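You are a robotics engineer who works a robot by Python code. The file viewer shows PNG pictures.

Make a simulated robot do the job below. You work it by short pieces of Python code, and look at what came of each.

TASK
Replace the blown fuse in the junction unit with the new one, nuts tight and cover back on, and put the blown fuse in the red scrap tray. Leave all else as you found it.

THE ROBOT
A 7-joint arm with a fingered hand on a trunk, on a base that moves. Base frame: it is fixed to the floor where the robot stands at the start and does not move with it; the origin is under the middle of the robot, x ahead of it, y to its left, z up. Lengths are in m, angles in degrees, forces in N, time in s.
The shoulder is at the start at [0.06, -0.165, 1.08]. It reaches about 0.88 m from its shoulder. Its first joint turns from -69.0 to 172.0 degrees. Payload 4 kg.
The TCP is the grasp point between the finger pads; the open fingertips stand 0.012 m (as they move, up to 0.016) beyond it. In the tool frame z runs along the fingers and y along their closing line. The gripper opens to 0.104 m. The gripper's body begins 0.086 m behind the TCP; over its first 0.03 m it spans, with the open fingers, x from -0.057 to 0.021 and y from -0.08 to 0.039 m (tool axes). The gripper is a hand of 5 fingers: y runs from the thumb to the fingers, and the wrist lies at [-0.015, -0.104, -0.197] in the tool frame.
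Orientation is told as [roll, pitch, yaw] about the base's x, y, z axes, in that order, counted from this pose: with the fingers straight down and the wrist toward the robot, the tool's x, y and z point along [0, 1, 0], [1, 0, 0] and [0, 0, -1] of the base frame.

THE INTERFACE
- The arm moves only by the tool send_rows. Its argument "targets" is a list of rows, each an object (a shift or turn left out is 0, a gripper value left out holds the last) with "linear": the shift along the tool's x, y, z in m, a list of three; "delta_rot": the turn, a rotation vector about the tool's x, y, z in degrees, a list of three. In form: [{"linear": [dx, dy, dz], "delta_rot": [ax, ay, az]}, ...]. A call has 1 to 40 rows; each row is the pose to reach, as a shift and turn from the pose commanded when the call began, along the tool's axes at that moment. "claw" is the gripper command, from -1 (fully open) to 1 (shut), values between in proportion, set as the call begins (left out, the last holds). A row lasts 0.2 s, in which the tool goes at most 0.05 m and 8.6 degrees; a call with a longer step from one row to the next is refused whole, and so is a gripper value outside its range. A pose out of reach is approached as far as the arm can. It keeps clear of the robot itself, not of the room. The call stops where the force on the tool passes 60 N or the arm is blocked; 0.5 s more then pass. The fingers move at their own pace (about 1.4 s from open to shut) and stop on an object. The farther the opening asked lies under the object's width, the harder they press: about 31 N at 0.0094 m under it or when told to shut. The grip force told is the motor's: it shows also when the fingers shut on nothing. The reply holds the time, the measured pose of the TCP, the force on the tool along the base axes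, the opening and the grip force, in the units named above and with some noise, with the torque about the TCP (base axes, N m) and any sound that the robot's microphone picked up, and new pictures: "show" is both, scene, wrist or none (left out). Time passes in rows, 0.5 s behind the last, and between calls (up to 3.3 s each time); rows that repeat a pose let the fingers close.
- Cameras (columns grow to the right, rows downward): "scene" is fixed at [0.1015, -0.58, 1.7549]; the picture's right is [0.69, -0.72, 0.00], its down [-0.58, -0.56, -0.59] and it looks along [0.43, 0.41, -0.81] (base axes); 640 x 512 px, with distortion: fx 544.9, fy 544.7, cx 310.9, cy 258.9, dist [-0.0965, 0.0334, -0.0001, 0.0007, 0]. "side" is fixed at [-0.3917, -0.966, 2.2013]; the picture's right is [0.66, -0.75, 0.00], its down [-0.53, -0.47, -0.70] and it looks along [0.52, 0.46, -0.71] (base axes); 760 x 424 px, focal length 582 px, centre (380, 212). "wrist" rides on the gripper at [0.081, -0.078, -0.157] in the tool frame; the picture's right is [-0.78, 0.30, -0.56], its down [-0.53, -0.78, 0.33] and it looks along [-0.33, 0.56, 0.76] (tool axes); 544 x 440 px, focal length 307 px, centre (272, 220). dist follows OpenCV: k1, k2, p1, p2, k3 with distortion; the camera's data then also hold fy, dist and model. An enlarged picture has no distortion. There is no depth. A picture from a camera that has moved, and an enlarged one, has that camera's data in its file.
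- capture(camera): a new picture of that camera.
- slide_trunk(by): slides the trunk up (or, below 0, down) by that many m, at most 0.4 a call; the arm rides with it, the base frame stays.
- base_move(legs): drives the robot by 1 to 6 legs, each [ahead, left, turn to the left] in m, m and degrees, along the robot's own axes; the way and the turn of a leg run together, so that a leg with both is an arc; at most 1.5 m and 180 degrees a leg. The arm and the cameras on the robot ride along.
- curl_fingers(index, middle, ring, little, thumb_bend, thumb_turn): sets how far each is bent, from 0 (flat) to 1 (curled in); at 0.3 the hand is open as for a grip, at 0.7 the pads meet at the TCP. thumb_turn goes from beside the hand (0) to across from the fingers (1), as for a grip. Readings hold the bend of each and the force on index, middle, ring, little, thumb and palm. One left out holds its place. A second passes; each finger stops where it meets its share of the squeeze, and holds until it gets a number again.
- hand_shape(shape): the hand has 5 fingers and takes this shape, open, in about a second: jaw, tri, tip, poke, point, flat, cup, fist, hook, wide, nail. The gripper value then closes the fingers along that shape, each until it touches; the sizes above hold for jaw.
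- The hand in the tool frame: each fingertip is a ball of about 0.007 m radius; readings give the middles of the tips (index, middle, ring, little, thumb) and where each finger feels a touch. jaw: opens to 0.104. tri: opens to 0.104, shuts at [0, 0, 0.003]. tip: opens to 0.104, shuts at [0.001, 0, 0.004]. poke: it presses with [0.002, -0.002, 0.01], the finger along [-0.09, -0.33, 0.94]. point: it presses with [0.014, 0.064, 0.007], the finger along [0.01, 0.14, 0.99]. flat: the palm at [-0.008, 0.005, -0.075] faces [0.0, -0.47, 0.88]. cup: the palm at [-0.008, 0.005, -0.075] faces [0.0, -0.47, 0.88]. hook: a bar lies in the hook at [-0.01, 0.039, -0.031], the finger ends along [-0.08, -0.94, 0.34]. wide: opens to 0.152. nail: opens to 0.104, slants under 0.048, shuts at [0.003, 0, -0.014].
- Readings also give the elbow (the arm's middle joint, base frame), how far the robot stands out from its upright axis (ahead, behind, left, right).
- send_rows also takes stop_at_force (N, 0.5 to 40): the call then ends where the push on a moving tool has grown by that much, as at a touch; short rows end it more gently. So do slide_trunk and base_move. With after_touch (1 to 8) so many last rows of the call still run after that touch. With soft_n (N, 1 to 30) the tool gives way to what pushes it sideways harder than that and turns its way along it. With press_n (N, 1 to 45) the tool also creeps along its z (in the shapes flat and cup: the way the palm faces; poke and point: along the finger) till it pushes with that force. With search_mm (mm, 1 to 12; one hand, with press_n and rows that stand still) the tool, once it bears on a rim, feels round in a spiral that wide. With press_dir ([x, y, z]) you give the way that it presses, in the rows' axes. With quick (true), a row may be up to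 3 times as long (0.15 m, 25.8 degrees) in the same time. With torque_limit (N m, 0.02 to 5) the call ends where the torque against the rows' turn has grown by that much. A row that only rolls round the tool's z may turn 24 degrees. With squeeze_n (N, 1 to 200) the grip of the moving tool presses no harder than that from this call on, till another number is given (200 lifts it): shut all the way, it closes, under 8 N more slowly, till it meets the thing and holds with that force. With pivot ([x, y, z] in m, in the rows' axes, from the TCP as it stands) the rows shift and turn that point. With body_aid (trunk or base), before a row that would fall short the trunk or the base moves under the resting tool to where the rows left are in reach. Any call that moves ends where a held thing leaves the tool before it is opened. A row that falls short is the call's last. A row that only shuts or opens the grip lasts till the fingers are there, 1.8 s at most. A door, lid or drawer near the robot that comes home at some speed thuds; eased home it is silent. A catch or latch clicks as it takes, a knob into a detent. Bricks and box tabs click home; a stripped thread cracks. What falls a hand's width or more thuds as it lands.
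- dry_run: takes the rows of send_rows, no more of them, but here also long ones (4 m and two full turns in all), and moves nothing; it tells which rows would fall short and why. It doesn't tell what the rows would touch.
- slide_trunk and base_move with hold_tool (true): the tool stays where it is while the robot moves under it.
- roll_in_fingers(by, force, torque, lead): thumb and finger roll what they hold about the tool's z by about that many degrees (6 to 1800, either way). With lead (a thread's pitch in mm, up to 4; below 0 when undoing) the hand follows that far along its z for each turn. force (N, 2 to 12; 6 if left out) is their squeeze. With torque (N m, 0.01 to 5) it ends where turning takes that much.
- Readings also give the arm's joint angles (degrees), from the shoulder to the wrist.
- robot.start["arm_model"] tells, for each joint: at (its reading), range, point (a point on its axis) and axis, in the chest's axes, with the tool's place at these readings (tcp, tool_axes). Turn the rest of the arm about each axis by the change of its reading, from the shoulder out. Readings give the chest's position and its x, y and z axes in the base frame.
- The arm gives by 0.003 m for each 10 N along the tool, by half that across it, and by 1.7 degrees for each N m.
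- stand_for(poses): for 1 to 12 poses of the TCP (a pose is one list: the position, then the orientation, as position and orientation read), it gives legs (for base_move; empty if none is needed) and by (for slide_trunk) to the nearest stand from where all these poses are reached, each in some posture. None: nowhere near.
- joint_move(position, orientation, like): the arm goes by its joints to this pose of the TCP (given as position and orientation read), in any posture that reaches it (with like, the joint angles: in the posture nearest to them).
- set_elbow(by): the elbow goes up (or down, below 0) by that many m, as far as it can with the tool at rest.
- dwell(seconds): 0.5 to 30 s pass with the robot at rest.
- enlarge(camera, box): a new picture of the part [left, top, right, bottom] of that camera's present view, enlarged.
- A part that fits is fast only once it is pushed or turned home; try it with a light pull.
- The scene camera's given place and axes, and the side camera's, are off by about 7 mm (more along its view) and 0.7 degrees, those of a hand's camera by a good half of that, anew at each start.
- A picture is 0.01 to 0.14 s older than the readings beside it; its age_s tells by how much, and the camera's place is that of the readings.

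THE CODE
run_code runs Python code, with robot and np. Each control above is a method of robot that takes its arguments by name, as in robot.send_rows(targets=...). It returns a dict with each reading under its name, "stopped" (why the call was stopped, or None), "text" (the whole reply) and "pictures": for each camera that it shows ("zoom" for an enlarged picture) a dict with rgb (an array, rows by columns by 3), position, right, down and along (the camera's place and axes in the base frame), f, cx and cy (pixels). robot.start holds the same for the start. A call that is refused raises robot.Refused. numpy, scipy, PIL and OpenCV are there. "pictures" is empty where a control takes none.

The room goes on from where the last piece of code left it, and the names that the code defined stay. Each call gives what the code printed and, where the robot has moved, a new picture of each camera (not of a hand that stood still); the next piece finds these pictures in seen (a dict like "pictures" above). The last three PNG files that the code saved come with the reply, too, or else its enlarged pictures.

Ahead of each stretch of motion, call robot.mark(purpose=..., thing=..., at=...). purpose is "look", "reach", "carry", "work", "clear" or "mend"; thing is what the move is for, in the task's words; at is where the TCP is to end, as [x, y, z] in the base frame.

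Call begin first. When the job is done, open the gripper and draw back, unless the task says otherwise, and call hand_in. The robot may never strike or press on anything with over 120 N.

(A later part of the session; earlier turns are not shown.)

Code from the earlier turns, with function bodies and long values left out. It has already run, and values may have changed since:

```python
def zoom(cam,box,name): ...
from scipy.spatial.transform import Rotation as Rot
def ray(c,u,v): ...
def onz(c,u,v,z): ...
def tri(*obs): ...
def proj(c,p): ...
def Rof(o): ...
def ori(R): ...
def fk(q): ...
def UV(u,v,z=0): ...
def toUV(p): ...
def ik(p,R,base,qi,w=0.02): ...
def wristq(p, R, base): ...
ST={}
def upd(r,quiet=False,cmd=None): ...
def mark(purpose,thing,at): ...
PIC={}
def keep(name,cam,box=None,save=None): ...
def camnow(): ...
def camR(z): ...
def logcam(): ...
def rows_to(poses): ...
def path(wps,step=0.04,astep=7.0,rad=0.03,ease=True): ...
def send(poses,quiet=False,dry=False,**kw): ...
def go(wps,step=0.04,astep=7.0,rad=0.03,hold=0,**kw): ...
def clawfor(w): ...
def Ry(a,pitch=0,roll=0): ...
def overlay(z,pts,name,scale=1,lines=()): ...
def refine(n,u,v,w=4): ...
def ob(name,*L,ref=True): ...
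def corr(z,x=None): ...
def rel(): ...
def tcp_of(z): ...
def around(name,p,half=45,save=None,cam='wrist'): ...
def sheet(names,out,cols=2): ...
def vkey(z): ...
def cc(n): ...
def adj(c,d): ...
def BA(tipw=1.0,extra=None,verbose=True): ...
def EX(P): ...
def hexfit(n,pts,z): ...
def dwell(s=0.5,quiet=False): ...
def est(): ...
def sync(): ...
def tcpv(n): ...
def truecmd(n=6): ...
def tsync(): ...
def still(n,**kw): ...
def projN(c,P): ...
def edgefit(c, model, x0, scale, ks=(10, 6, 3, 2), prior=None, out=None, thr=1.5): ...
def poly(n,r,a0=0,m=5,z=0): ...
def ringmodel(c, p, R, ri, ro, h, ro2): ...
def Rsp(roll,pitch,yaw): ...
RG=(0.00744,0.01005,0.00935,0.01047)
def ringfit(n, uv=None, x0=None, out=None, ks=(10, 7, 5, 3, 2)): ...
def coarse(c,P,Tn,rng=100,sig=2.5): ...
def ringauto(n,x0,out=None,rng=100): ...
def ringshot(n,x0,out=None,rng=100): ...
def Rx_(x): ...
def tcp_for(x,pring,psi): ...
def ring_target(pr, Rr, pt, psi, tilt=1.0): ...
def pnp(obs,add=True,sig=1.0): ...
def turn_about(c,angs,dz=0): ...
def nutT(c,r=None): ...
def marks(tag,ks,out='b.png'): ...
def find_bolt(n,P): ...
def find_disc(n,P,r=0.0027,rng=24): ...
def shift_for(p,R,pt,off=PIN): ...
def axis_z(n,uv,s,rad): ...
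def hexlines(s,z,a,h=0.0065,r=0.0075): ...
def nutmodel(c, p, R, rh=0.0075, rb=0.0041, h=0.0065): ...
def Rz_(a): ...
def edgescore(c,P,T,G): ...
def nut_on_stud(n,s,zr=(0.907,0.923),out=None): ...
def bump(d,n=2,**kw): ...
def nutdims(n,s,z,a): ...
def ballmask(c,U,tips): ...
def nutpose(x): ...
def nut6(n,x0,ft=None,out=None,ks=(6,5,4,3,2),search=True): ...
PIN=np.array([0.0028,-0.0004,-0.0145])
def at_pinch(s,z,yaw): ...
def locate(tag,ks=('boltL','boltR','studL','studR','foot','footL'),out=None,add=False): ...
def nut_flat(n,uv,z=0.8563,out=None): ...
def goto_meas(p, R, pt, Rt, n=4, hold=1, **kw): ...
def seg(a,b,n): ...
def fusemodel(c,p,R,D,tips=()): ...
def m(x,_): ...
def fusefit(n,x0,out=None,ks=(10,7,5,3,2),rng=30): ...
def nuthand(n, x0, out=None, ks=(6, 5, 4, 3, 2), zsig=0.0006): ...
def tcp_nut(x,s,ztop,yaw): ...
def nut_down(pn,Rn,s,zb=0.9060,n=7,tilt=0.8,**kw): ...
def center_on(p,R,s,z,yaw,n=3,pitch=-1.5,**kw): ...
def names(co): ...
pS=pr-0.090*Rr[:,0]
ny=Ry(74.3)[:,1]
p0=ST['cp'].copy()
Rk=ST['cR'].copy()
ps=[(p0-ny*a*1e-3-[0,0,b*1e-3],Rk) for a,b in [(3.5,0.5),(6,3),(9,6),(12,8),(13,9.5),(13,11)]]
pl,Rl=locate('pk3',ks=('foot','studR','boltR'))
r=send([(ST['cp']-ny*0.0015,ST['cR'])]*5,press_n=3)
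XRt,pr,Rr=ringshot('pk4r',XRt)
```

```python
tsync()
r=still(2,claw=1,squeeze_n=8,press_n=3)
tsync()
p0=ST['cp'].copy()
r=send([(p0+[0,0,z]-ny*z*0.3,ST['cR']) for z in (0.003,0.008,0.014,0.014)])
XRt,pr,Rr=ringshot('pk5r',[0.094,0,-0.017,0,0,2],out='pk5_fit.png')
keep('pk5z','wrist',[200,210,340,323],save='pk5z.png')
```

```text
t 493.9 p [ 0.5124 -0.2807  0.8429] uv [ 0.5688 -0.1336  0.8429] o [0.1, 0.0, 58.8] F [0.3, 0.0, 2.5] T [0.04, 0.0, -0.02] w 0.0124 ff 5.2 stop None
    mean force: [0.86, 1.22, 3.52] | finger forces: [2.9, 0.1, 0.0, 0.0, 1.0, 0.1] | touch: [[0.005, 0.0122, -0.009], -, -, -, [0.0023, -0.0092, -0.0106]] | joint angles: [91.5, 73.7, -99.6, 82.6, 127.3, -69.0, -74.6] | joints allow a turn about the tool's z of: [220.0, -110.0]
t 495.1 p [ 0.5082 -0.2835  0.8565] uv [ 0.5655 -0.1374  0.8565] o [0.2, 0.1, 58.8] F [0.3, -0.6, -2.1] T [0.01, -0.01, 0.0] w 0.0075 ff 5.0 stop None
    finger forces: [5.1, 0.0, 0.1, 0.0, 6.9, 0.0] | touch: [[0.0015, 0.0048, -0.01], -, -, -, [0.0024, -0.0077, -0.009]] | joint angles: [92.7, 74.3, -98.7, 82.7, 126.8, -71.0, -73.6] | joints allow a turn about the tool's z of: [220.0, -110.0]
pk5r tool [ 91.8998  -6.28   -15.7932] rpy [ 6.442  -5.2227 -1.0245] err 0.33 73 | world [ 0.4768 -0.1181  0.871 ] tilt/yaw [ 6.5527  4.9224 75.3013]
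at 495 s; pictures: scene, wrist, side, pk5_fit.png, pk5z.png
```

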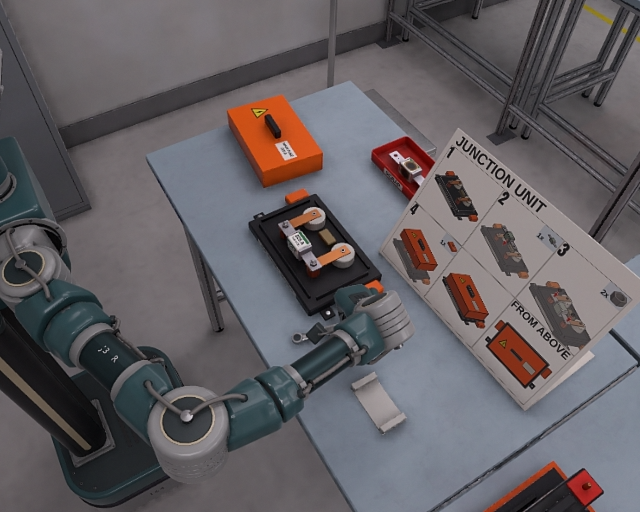

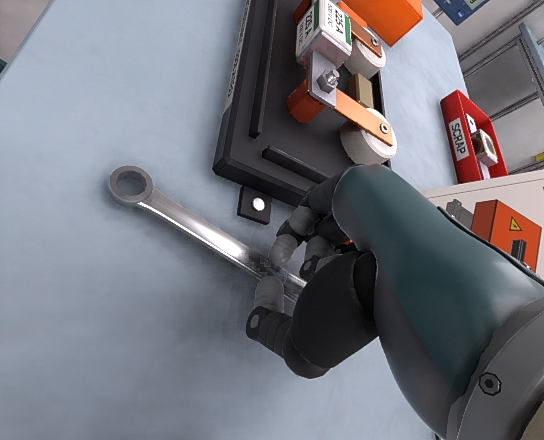

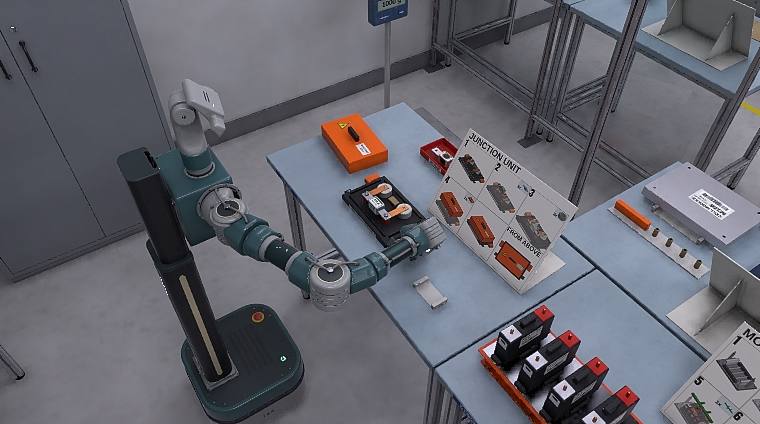

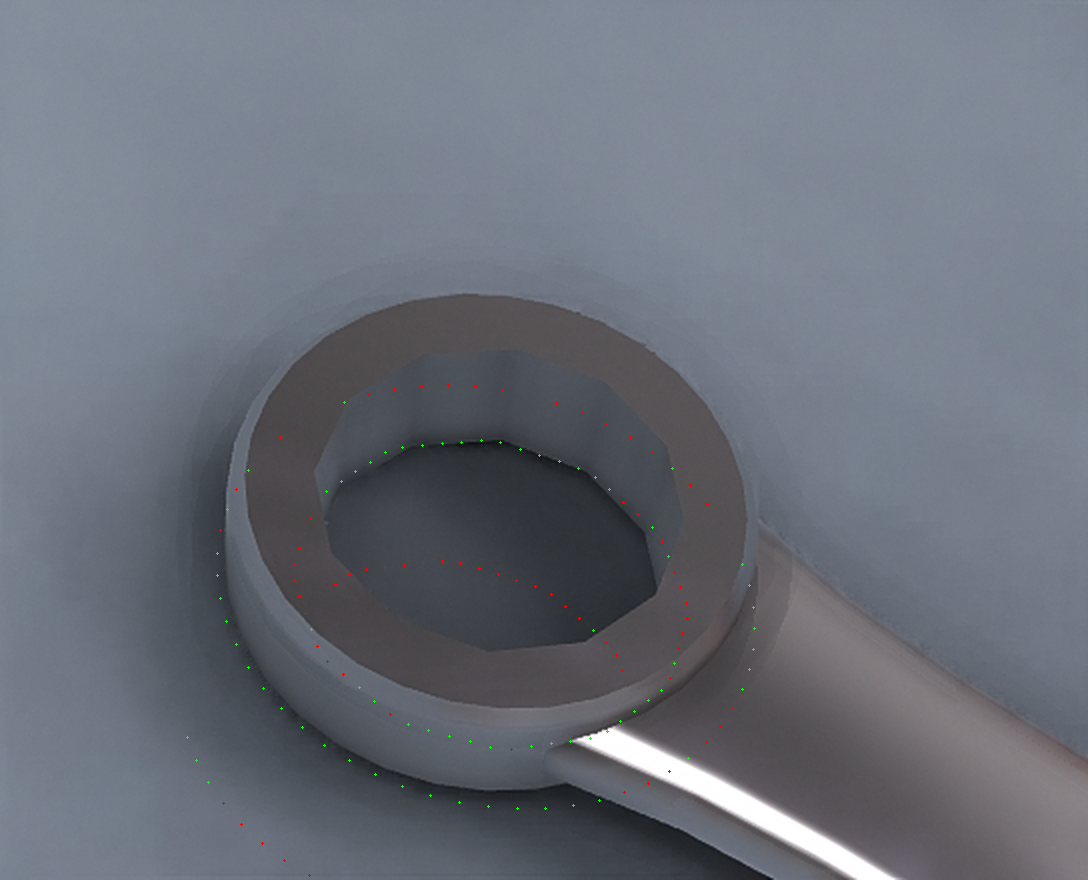

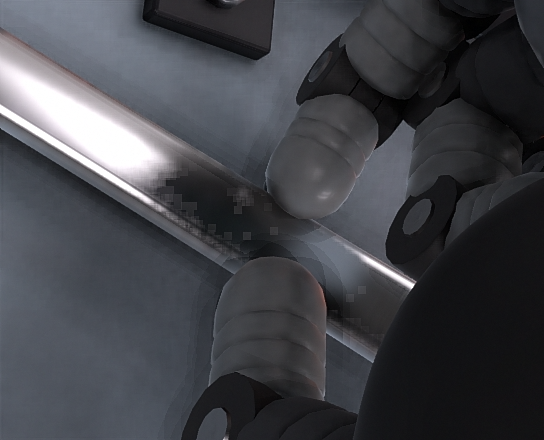

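```python
XRt,pr,Rr=ringauto('pk5r',[0.094,0,-0.004,0,-8,2],'pk5_fit.png')
keep('pk5s','scene',[270,285,420,405],save='pk5s.png')
keep('pk5d','side',[350,220,460,290],save='pk5d.png')
print(toUV(pr),toUV(Rr[:,0]))
```

```text
pk5r tool [94.7447  3.3662 -4.6188] rpy [-4.3573 -5.479   4.1181] err 0.24 153 | world [ 0.4766 -0.1081  0.8598] tilt/yaw [-4.2199  5.1898 70.1616]
[ 0.4766 -0.1081  0.8598] [-0.9368  0.338  -0.0905]
at 495 s; pictures: pk5_fit.png, pk5s.png, pk5d.png
```

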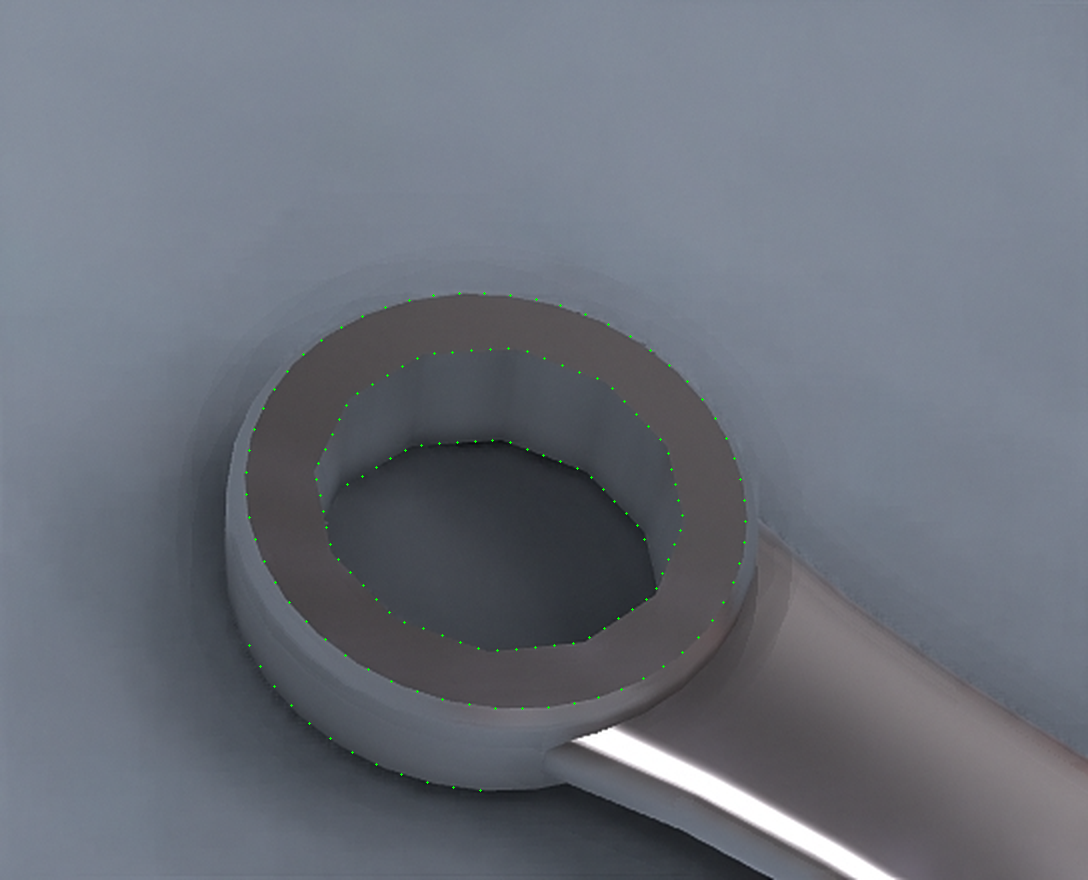

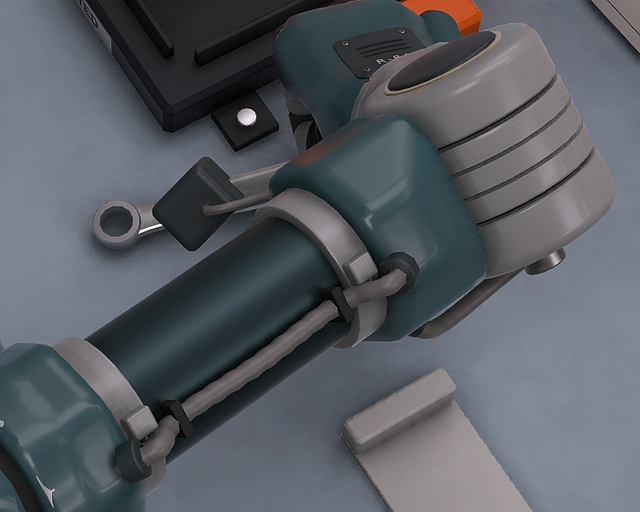

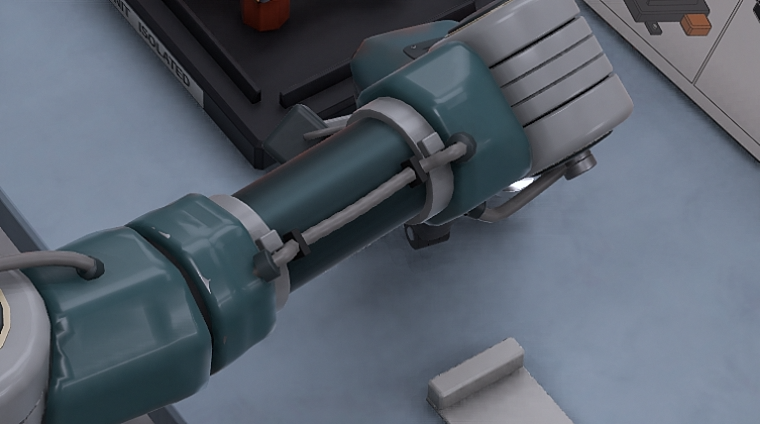

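```python
tsync();p0=ST['cp'].copy()
r=send([(p0-[0,0,z],ST['cR']) for z in (0.005,0.009,0.0115)])
r=still(2,claw=clawfor(0.020))
XRt,pr,Rr=ringshot('pk6r',[0.0947,0.003,-0.0155,0,0,4],out='pk6_fit.png')
p,R=tcpv('pk6r');print(toUV(p),toUV(p+R@PIN))
```

```text
t 496.2 p [ 0.509  -0.2834  0.8454] uv [ 0.5662 -0.1371  0.8454] o [0.2, 0.1, 58.8] F [1.0, -0.1, 1.3] T [-0.02, -0.02, -0.01] w 0.0077 ff 8.2 stop None
    finger forces: [8.5, 0.0, 0.0, 0.0, 10.0, 0.0] | touch: [[0.0012, 0.0054, -0.01], -, -, -, [0.0011, -0.0073, -0.0091]] | joint angles: [91.2, 74.1, -98.8, 82.4, 127.0, -69.8, -74.7] | joints allow a turn about the tool's z of: [220.0, -110.0]
t 497.9 p [ 0.509  -0.2836  0.845 ] uv [ 0.5663 -0.1373  0.845 ] o [0.2, 0.1, 58.8] F [0.2, -0.9, 0.0] T [0.0, 0.0, 0.04] w 0.0201 ff 0.2 stop None
    mean force: [-0.02, 0.05, 0.29] | finger forces: [0.0, 0.0, 0.0, 0.1, 0.0, 0.0] | joint angles: [91.2, 74.1, -98.8, 82.4, 127.0, -69.7, -74.7] | joints allow a turn about the tool's z of: [220.0, -110.0]
pk6r tool [ 94.6741   3.7547 -15.2632] rpy [-1.0985  0.5961  3.9395] err 0.24 152 | world [ 0.4765 -0.1066  0.8598] tilt/yaw [-1.0501 -0.7904 70.3895]
[ 0.5666 -0.1358  0.8442] [ 0.5638 -0.1354  0.8587]
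at 498 s; pictures: scene, wrist, side, pk6_fit.png
```

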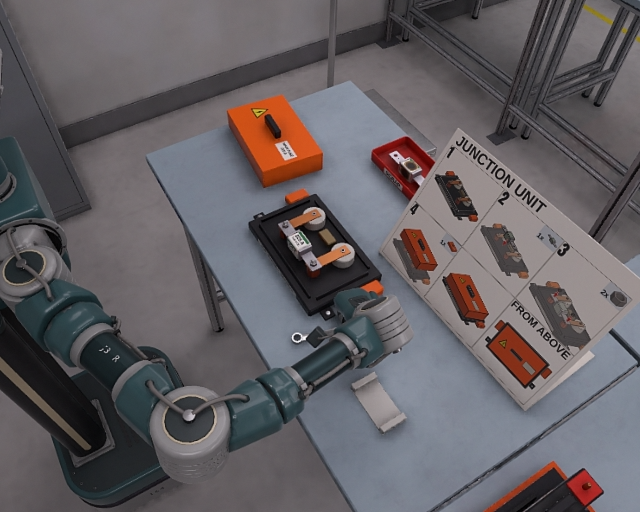

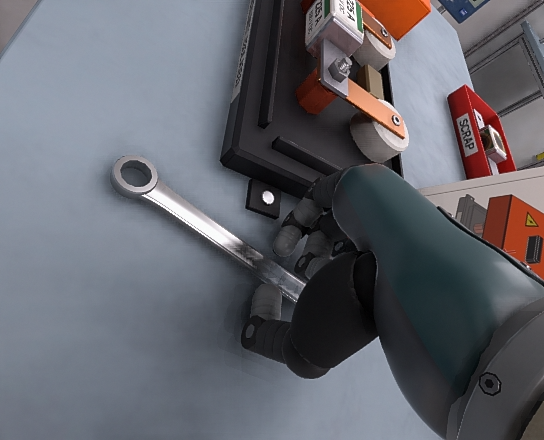

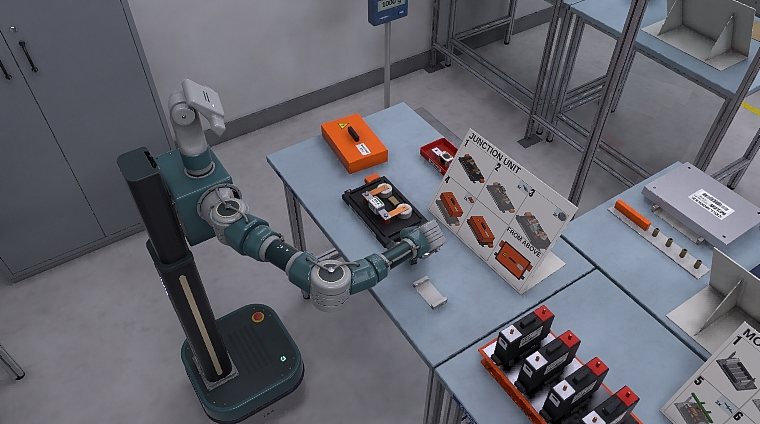

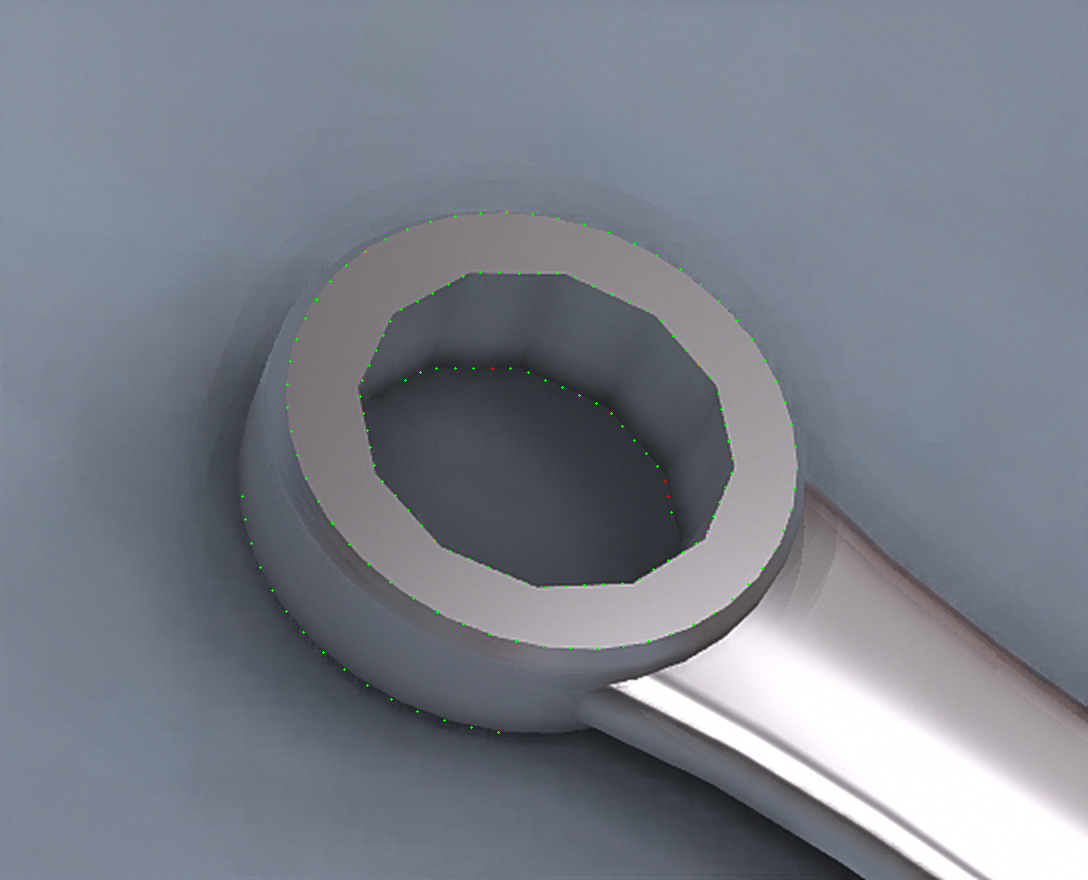

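```python
pS=pr-0.076*Rr[:,0]
center_on(p,R,pS,0.8587,73.0,n=3,pitch=0,hold=0)
r=still(3,press_n=3)
tsync()
r=still(4,claw=1,squeeze_n=8,press_n=3)
tsync();p0=ST['cp'].copy()
r=send([(p0+[0,0,z],ST['cR']) for z in (0.003,0.008,0.014,0.02,0.02)])
XRt,pr,Rr=ringshot('pk7r',[0.079,0.003,-0.013,-4,0,4],out='pk7_fit.png')
```

```text
t 498.7 p [ 0.4961 -0.276   0.8445] uv [ 0.5518 -0.1334  0.8445] o [-0.2, -0.1, 57.4] F [1.1, -0.1, 1.8] T [0.04, -0.04, -0.03] w 0.0196 ff 0.0 stop None
    finger forces: [2.4, 0.0, 0.0, 0.1, 0.1, 0.1] | touch: [[0.0002, 0.0348, -0.0144], -, -, -, -] | joint angles: [91.1, 77.5, -98.5, 87.5, 125.5, -67.7, -72.1] | joints allow a turn about the tool's z of: [210.0, -120.0]
t 499.6 p [ 0.4962 -0.2759  0.8441] uv [ 0.5519 -0.1333  0.8441] o [-0.3, -0.1, 57.5] F [-0.5, -2.0, 4.5] T [0.11, -0.06, 0.02] w 0.0204 ff 0.0 stop None
    mean force: [0.22, -0.77, 1.96] | finger forces: [4.5, 0.0, 0.1, 0.0, 0.1, 0.1] | touch: [[0.001, 0.0354, -0.0122], -, -, -, -] | joint angles: [91.0, 77.4, -98.5, 87.3, 125.7, -67.7, -72.3] | joints allow a turn about the tool's z of: [210.0, -120.0]
t 501.5 p [ 0.4948 -0.2764  0.8434] uv [ 0.5507 -0.1341  0.8434] o [-0.2, 0.2, 57.6] F [-0.6, -0.4, 2.5] T [-0.05, 0.02, -0.01] w 0.0091 ff 4.8 stop None
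    mean force: [-0.21, -0.05, 3.27] | finger forces: [5.0, 0.0, 0.1, 0.0, 4.5, 0.1] | touch: [[0.0026, 0.0054, -0.0106], -, -, -, [0.0018, -0.0074, -0.0112]] | joint angles: [90.9, 77.4, -98.5, 87.5, 125.5, -67.6, -72.2] | joints allow a turn about the tool's z of: [210.0, -120.0]
t 502.9 p [ 0.4948 -0.2768  0.8617] uv [ 0.5508 -0.1345  0.8617] o [-0.2, 0.2, 57.6] F [-0.3, -0.7, -1.7] T [-0.02, 0.01, 0.02] w 0.0066 ff 8.2 stop None
    finger forces: [7.8, 0.0, 0.1, 0.0, 7.1, 0.0] | touch: [[0.002, 0.003, -0.013], -, -, -, [0.0019, -0.0073, -0.0081]] | joint angles: [92.4, 77.7, -97.0, 87.8, 125.0, -70.0, -70.5] | joints allow a turn about the tool's z of: [210.0, -120.0]
pk7r tool [78.4058 -7.0691 -9.6945] rpy [-20.8985  -0.3781  -2.8449] err 0.26 134 | world [ 0.4731 -0.1176  0.8726] tilt/yaw [-20.7519   0.6313  75.8751]
at 503 s; pictures: scene, wrist, side, pk7_fit.png
```

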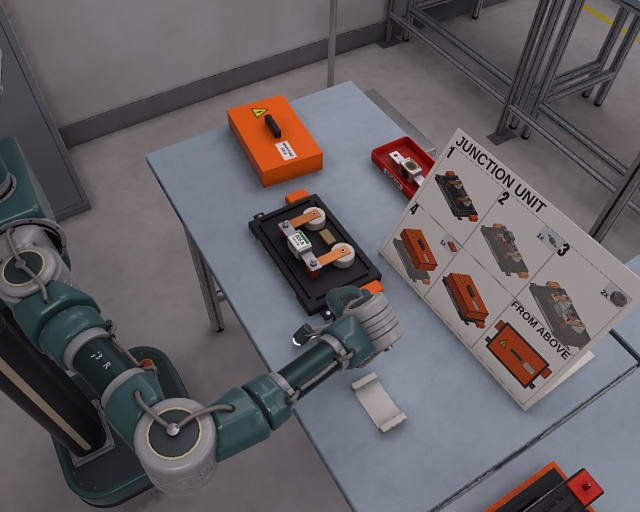

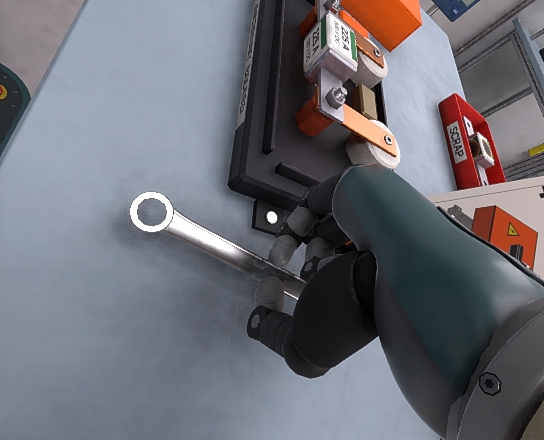

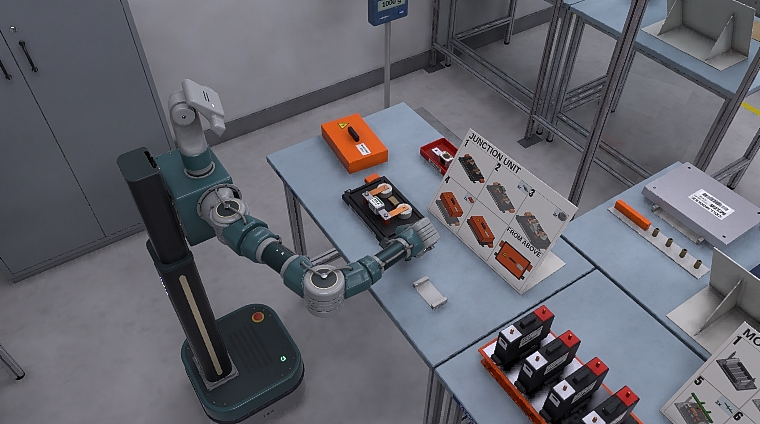

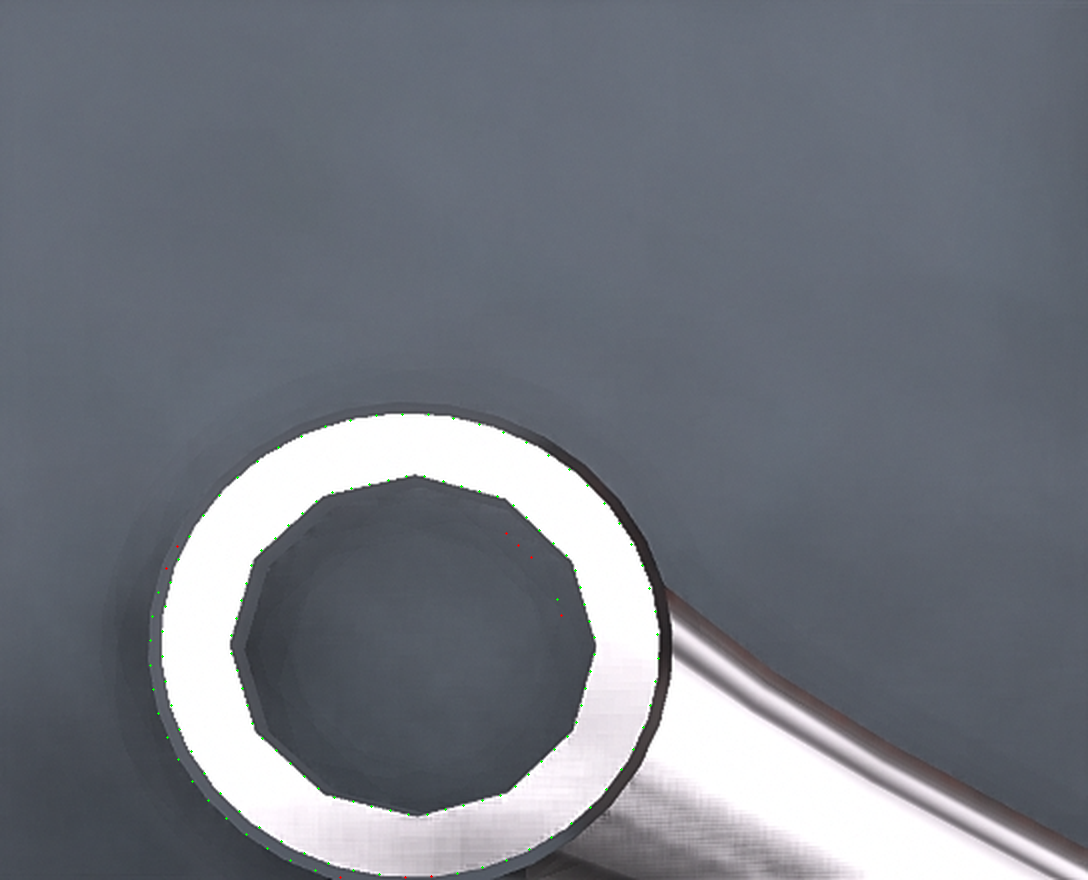

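```python
XRt2,pr,Rr=ringshot('pk8r',XRt)
keep('pk8z','wrist',[225,230,325,311],save='pk8z.png')
print(RG)
for n_ in ('s_span','s_span2'):
    print(n_,PIC[n_]['rgb'].shape)
keep('rest_s','scene',[335,360,425,440],save='rest_s.png')
```

```text
pk8r tool [78.409  -6.9949 -9.4718] rpy [-24.3681  -1.9491  -2.2599] err 0.23 141 | world [ 0.4731 -0.1175  0.8723] tilt/yaw [-24.224    2.2038  75.2939]
(0.00744, 0.01005, 0.00935, 0.01047)
s_span (512, 640, 3)
s_span2 (512, 640, 3)
at 503 s; pictures: pk8z.png, rest_s.png
```

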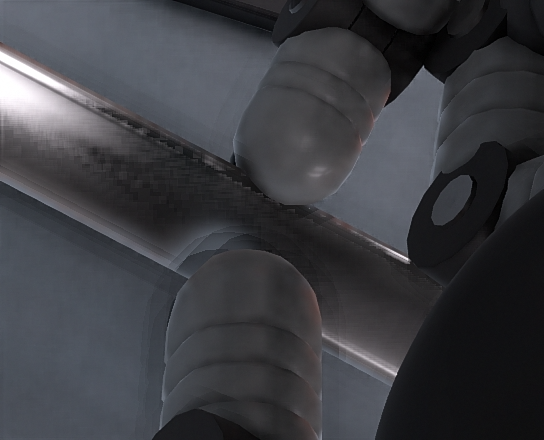

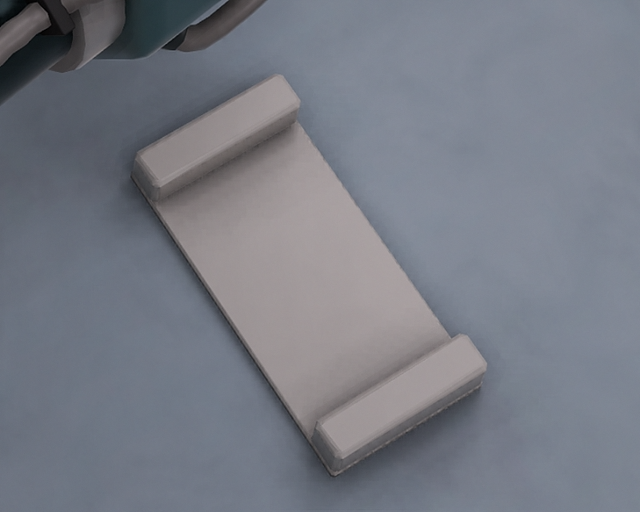

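```python
p0=ST['cp'].copy()
r=send([(p0-[0,0,z]-ny*a,ST['cR']) for z,a in ((0.009,0.008),(0.015,0.014),(0.0175,0.015))],squeeze_n=4)
r=still(2,claw=clawfor(0.020))
XRt,pr,Rr=ringshot('pk9r',[0.0785,-0.003,-0.0155,0,0,-1],out='pk9_fit.png')
p,R=tcpv('pk9r');print(toUV(p),toUV(p+R@PIN))
keep('pk9z','wrist',[200,210,340,323],save='pk9z.png')
```

```text
t 504.0 p [ 0.4876 -0.2885  0.8458] uv [ 0.547  -0.1477  0.8458] o [-0.2, 0.2, 57.6] F [1.1, 0.5, 1.9] T [-0.04, 0.03, -0.03] w 0.0078 ff 3.8 stop None
    finger forces: [7.9, 0.0, 0.0, 0.1, 5.7, 0.0] | touch: [[0.0018, 0.0061, -0.011], -, -, -, [0.0012, -0.0067, -0.0088]] | joint angles: [90.3, 78.4, -97.3, 86.1, 125.8, -69.5, -74.0] | joints allow a turn about the tool's z of: [210.0, -120.0]
t 505.7 p [ 0.4866 -0.2897  0.8437] uv [ 0.5463 -0.1491  0.8437] o [-0.3, 0.0, 57.5] F [-0.1, -0.5, 0.2] T [0.0, -0.03, -0.02] w 0.0203 ff 0.2 stop None
    mean force: [0.15, 0.37, 0.61] | finger forces: [0.0, 0.0, 0.0, 0.0, 0.0, 0.0] | joint angles: [90.1, 78.4, -97.3, 86.0, 125.8, -69.3, -74.1] | joints allow a turn about the tool's z of: [210.0, -120.0]
pk9r tool [ 77.806   -4.449  -16.1337] rpy [-1.1143  0.786  -2.0195] err 0.2 148 | world [ 0.4702 -0.1289  0.8605] tilt/yaw [-1.067  -0.7035 75.0043]
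[ 0.5459 -0.1474  0.8445] [ 0.5431 -0.147   0.859 ]
at 506 s; pictures: scene, wrist, side, pk9_fit.png, pk9z.png
```

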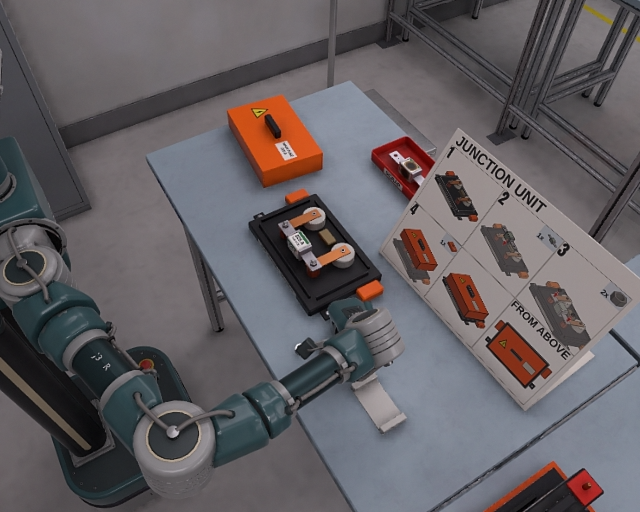

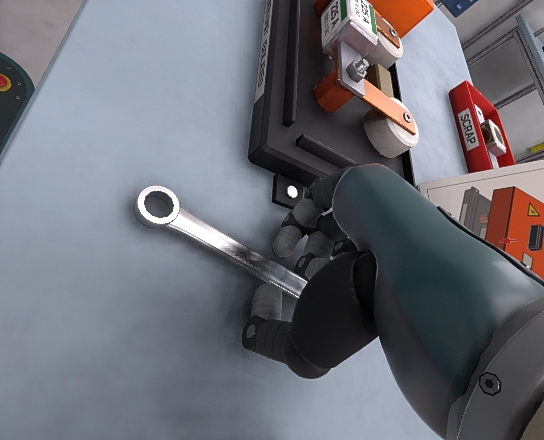

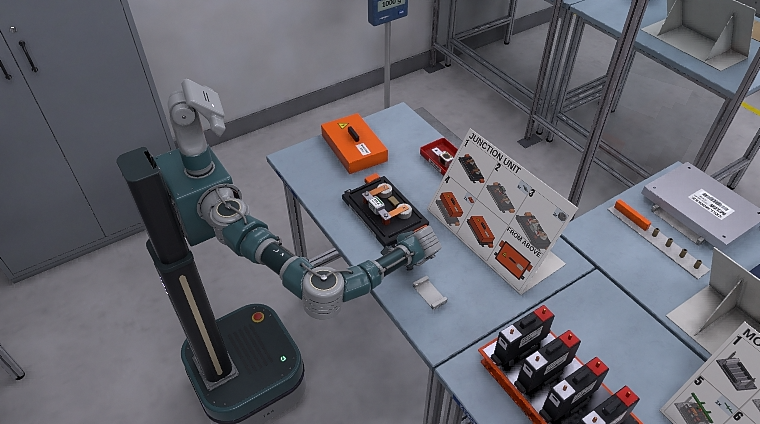

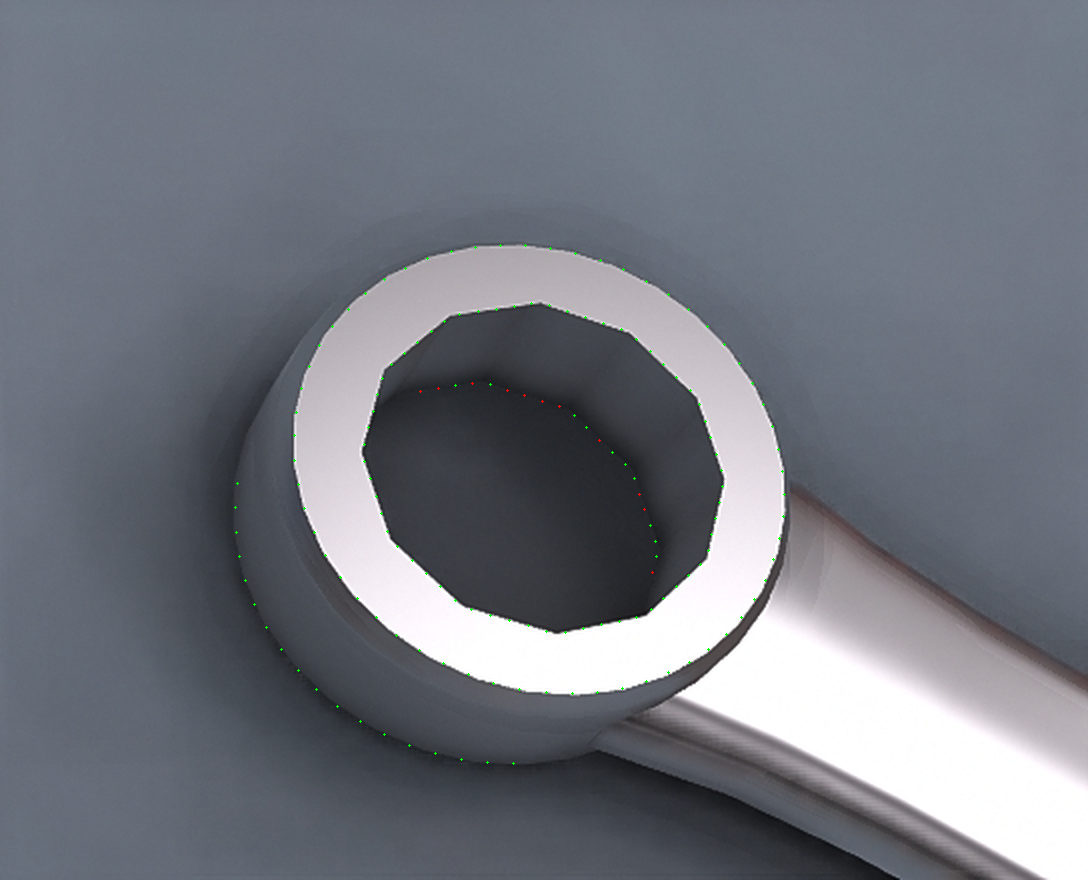

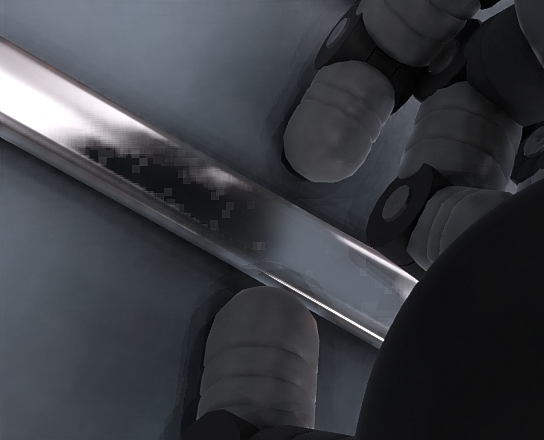

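```python
pS=pr-0.0755*Rr[:,0]
Rk=Ry(74.5)@Rot.from_euler('x',-3.5,degrees=True).as_matrix()
goto_meas(p,R,np.r_[pS[:2],0.8590]-Rk@PIN,Rk,n=2,hold=0)
r=still(4,press_n=3)
tsync()
r=still(5,claw=1,squeeze_n=5,press_n=3)
tsync();p0=ST['cp'].copy()
r=send([(p0+[0,0,z],ST['cR']) for z in (0.004,0.010,0.010)])
XRt,pr,Rr=ringshot('pk10r',[0.078,-0.003,-0.013,0,0,0],out='pk10_fit.png')
```

```text
t 506.4 p [ 0.487  -0.2907  0.8443] uv [ 0.547  -0.15    0.8443] o [0.0, -3.5, 59.1] F [-0.8, 1.0, -0.5] T [0.02, -0.01, -0.02] w 0.0203 ff 0.0 stop None
    finger forces: [0.0, 0.0, 0.0, 0.1, 0.0, 0.1] | joint angles: [88.6, 78.2, -96.6, 83.5, 130.5, -70.4, -79.1] | joints allow a turn about the tool's z of: [220.0, -110.0]
t 507.4 p [ 0.4873 -0.2908  0.8438] uv [ 0.5473 -0.15    0.8438] o [-0.1, -3.3, 59.0] F [-0.4, -0.8, 2.7] T [-0.05, 0.03, -0.02] w 0.0205 ff 0.0 stop None
    mean force: [-0.11, -0.17, 1.51] | finger forces: [0.0, 0.0, 0.0, 0.1, 3.1, 0.0] | touch: [-, -, -, -, [0.0001, -0.0189, -0.0076]] | joint angles: [88.4, 78.2, -96.6, 83.5, 130.4, -70.1, -79.1] | joints allow a turn about the tool's z of: [220.0, -110.0]
t 509.4 p [ 0.4873 -0.2905  0.8435] uv [ 0.5472 -0.1497  0.8435] o [0.1, -3.5, 58.9] F [0.4, -1.5, 3.1] T [0.04, -0.03, -0.05] w 0.0087 ff 5.3 stop None
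    mean force: [0.37, 0.16, 2.98] | finger forces: [5.1, 0.0, 0.0, 0.0, 4.7, 0.1] | touch: [[0.0037, 0.0059, -0.0119], -, -, -, [0.0025, -0.0084, -0.012]] | joint angles: [88.3, 78.2, -96.6, 83.5, 130.5, -70.1, -79.2] | joints allow a turn about the tool's z of: [220.0, -110.0]
t 510.2 p [ 0.4866 -0.2898  0.8517] uv [ 0.5463 -0.1492  0.8517] o [-0.1, -3.3, 59.1] F [0.3, 0.0, -1.9] T [0.0, 0.0, 0.01] w 0.0068 ff 4.7 stop None
    finger forces: [4.6, 0.1, 0.1, 0.0, 5.9, 0.0] | touch: [[0.0036, 0.0052, -0.0095], -, -, -, [0.003, -0.0084, -0.0099]] | joint angles: [88.9, 78.5, -95.9, 83.9, 130.0, -71.0, -78.3] | joints allow a turn about the tool's z of: [220.0, -110.0]
pk10r tool [ 79.4595  -3.2983 -15.4964] rpy [-0.9334  0.5379 -0.3321] err 0.26 152 | world [ 0.468  -0.1309  0.8662] tilt/yaw [-4.3119 -0.396  74.9625]
at 510 s; pictures: scene, wrist, side, pk10_fit.png
```

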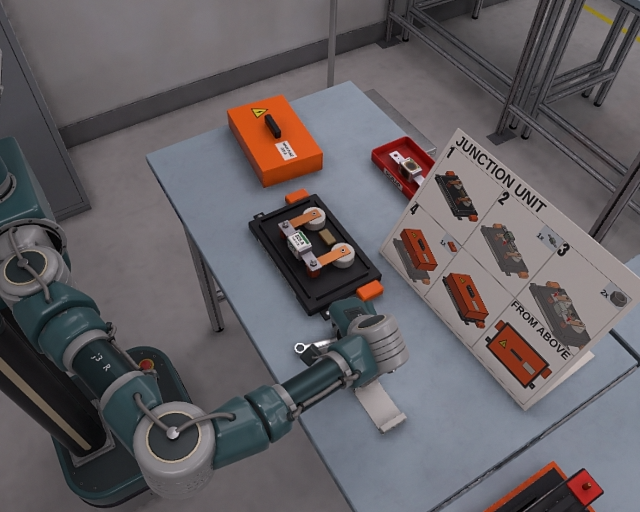

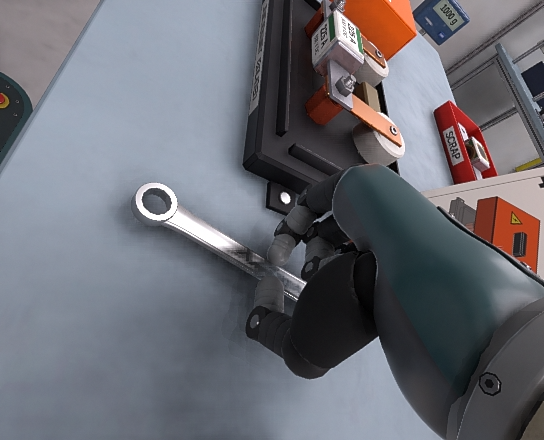

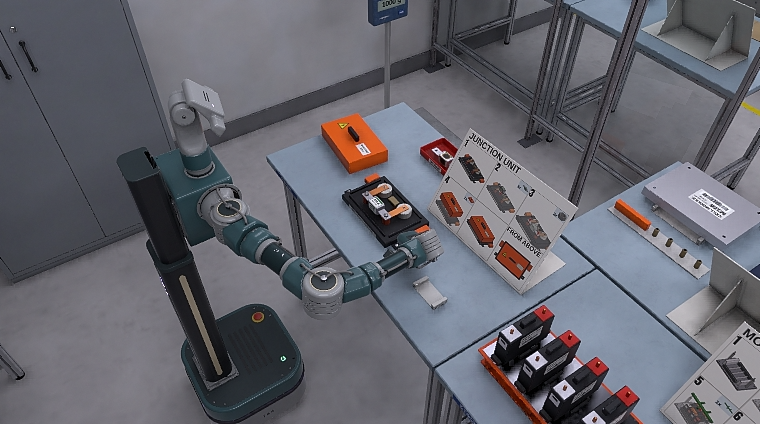

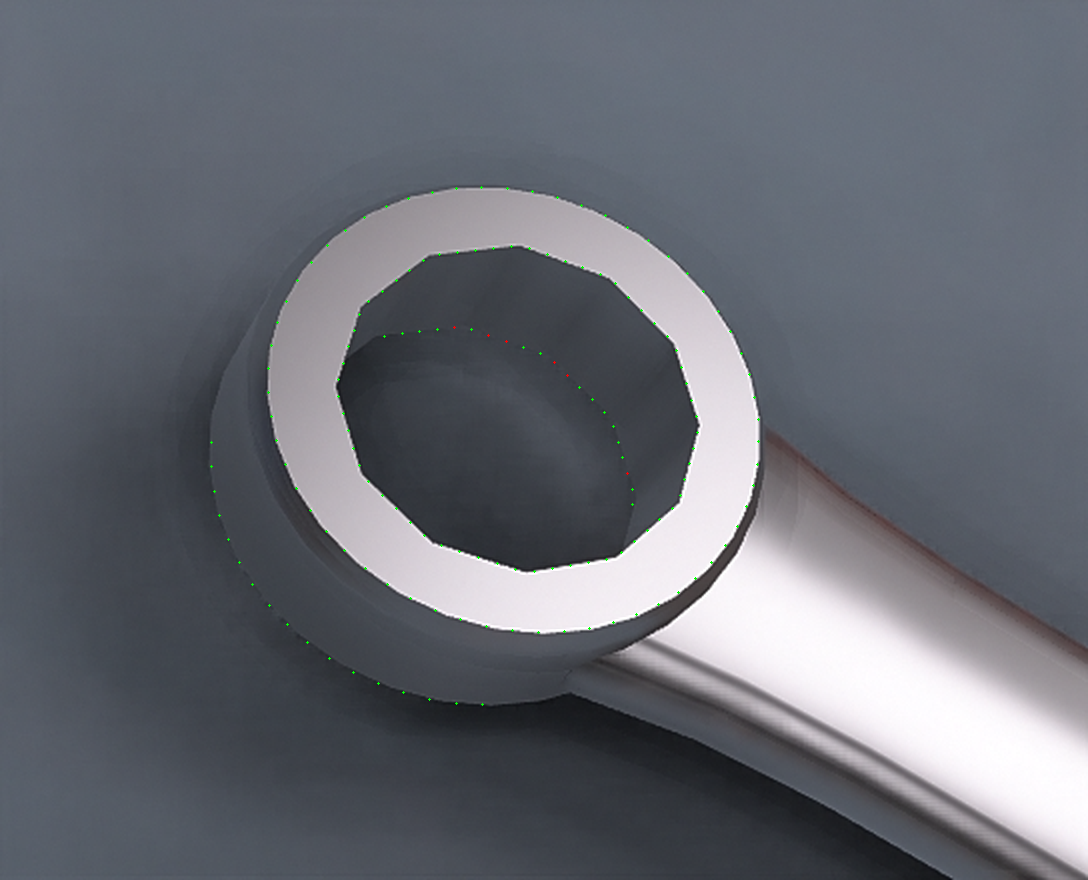

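```python
pt,Rt=tcp_for(XRt,UV(0.536,-0.2125,0.880),0);print(toUV(pt),ori(Rt))
mark('mend','spanner',pt)
p0=ST['cp'].copy()
wps=[(p0+[0,0,0.022],ST['cR']),(pt+[0,0,0.009],Rt),(pt,Rt)]
go(wps,step=0.03,rad=0.012,hold=1)
XRt,pr,Rr=ringshot('pk11r',XRt,out='pk11_fit.png')
```

```text
[ 0.5386 -0.2921  0.8652] [ -0.5433   0.9302 -15.8321]
t 513.1 p [ 0.4402 -0.4263  0.8654] uv [ 0.5381 -0.2932  0.8654] o [-0.3, 1.2, -15.6] F [0.5, 0.3, -0.7] T [-0.04, 0.0, 0.01] w 0.0066 ff 4.9 stop None
    finger forces: [4.8, 0.1, 0.0, 0.0, 6.1, 0.1] | touch: [[0.003, 0.0049, -0.0099], -, -, -, [0.0032, -0.0083, -0.0084]] | joint angles: [86.7, 94.4, -90.4, 94.7, 88.7, -50.5, 1.0] | joints allow a turn about the tool's z of: [190.0, -150.0]
pk11r tool [ 79.5541  -3.2897 -15.4255] rpy [-2.3645  0.3752 -0.0399] err 0.25 153 | world [ 0.5367 -0.2118  0.88  ] tilt/yaw [-1.2122 -0.0442 -0.0214]
at 513 s; pictures: scene, wrist, side, pk11_fit.png
```

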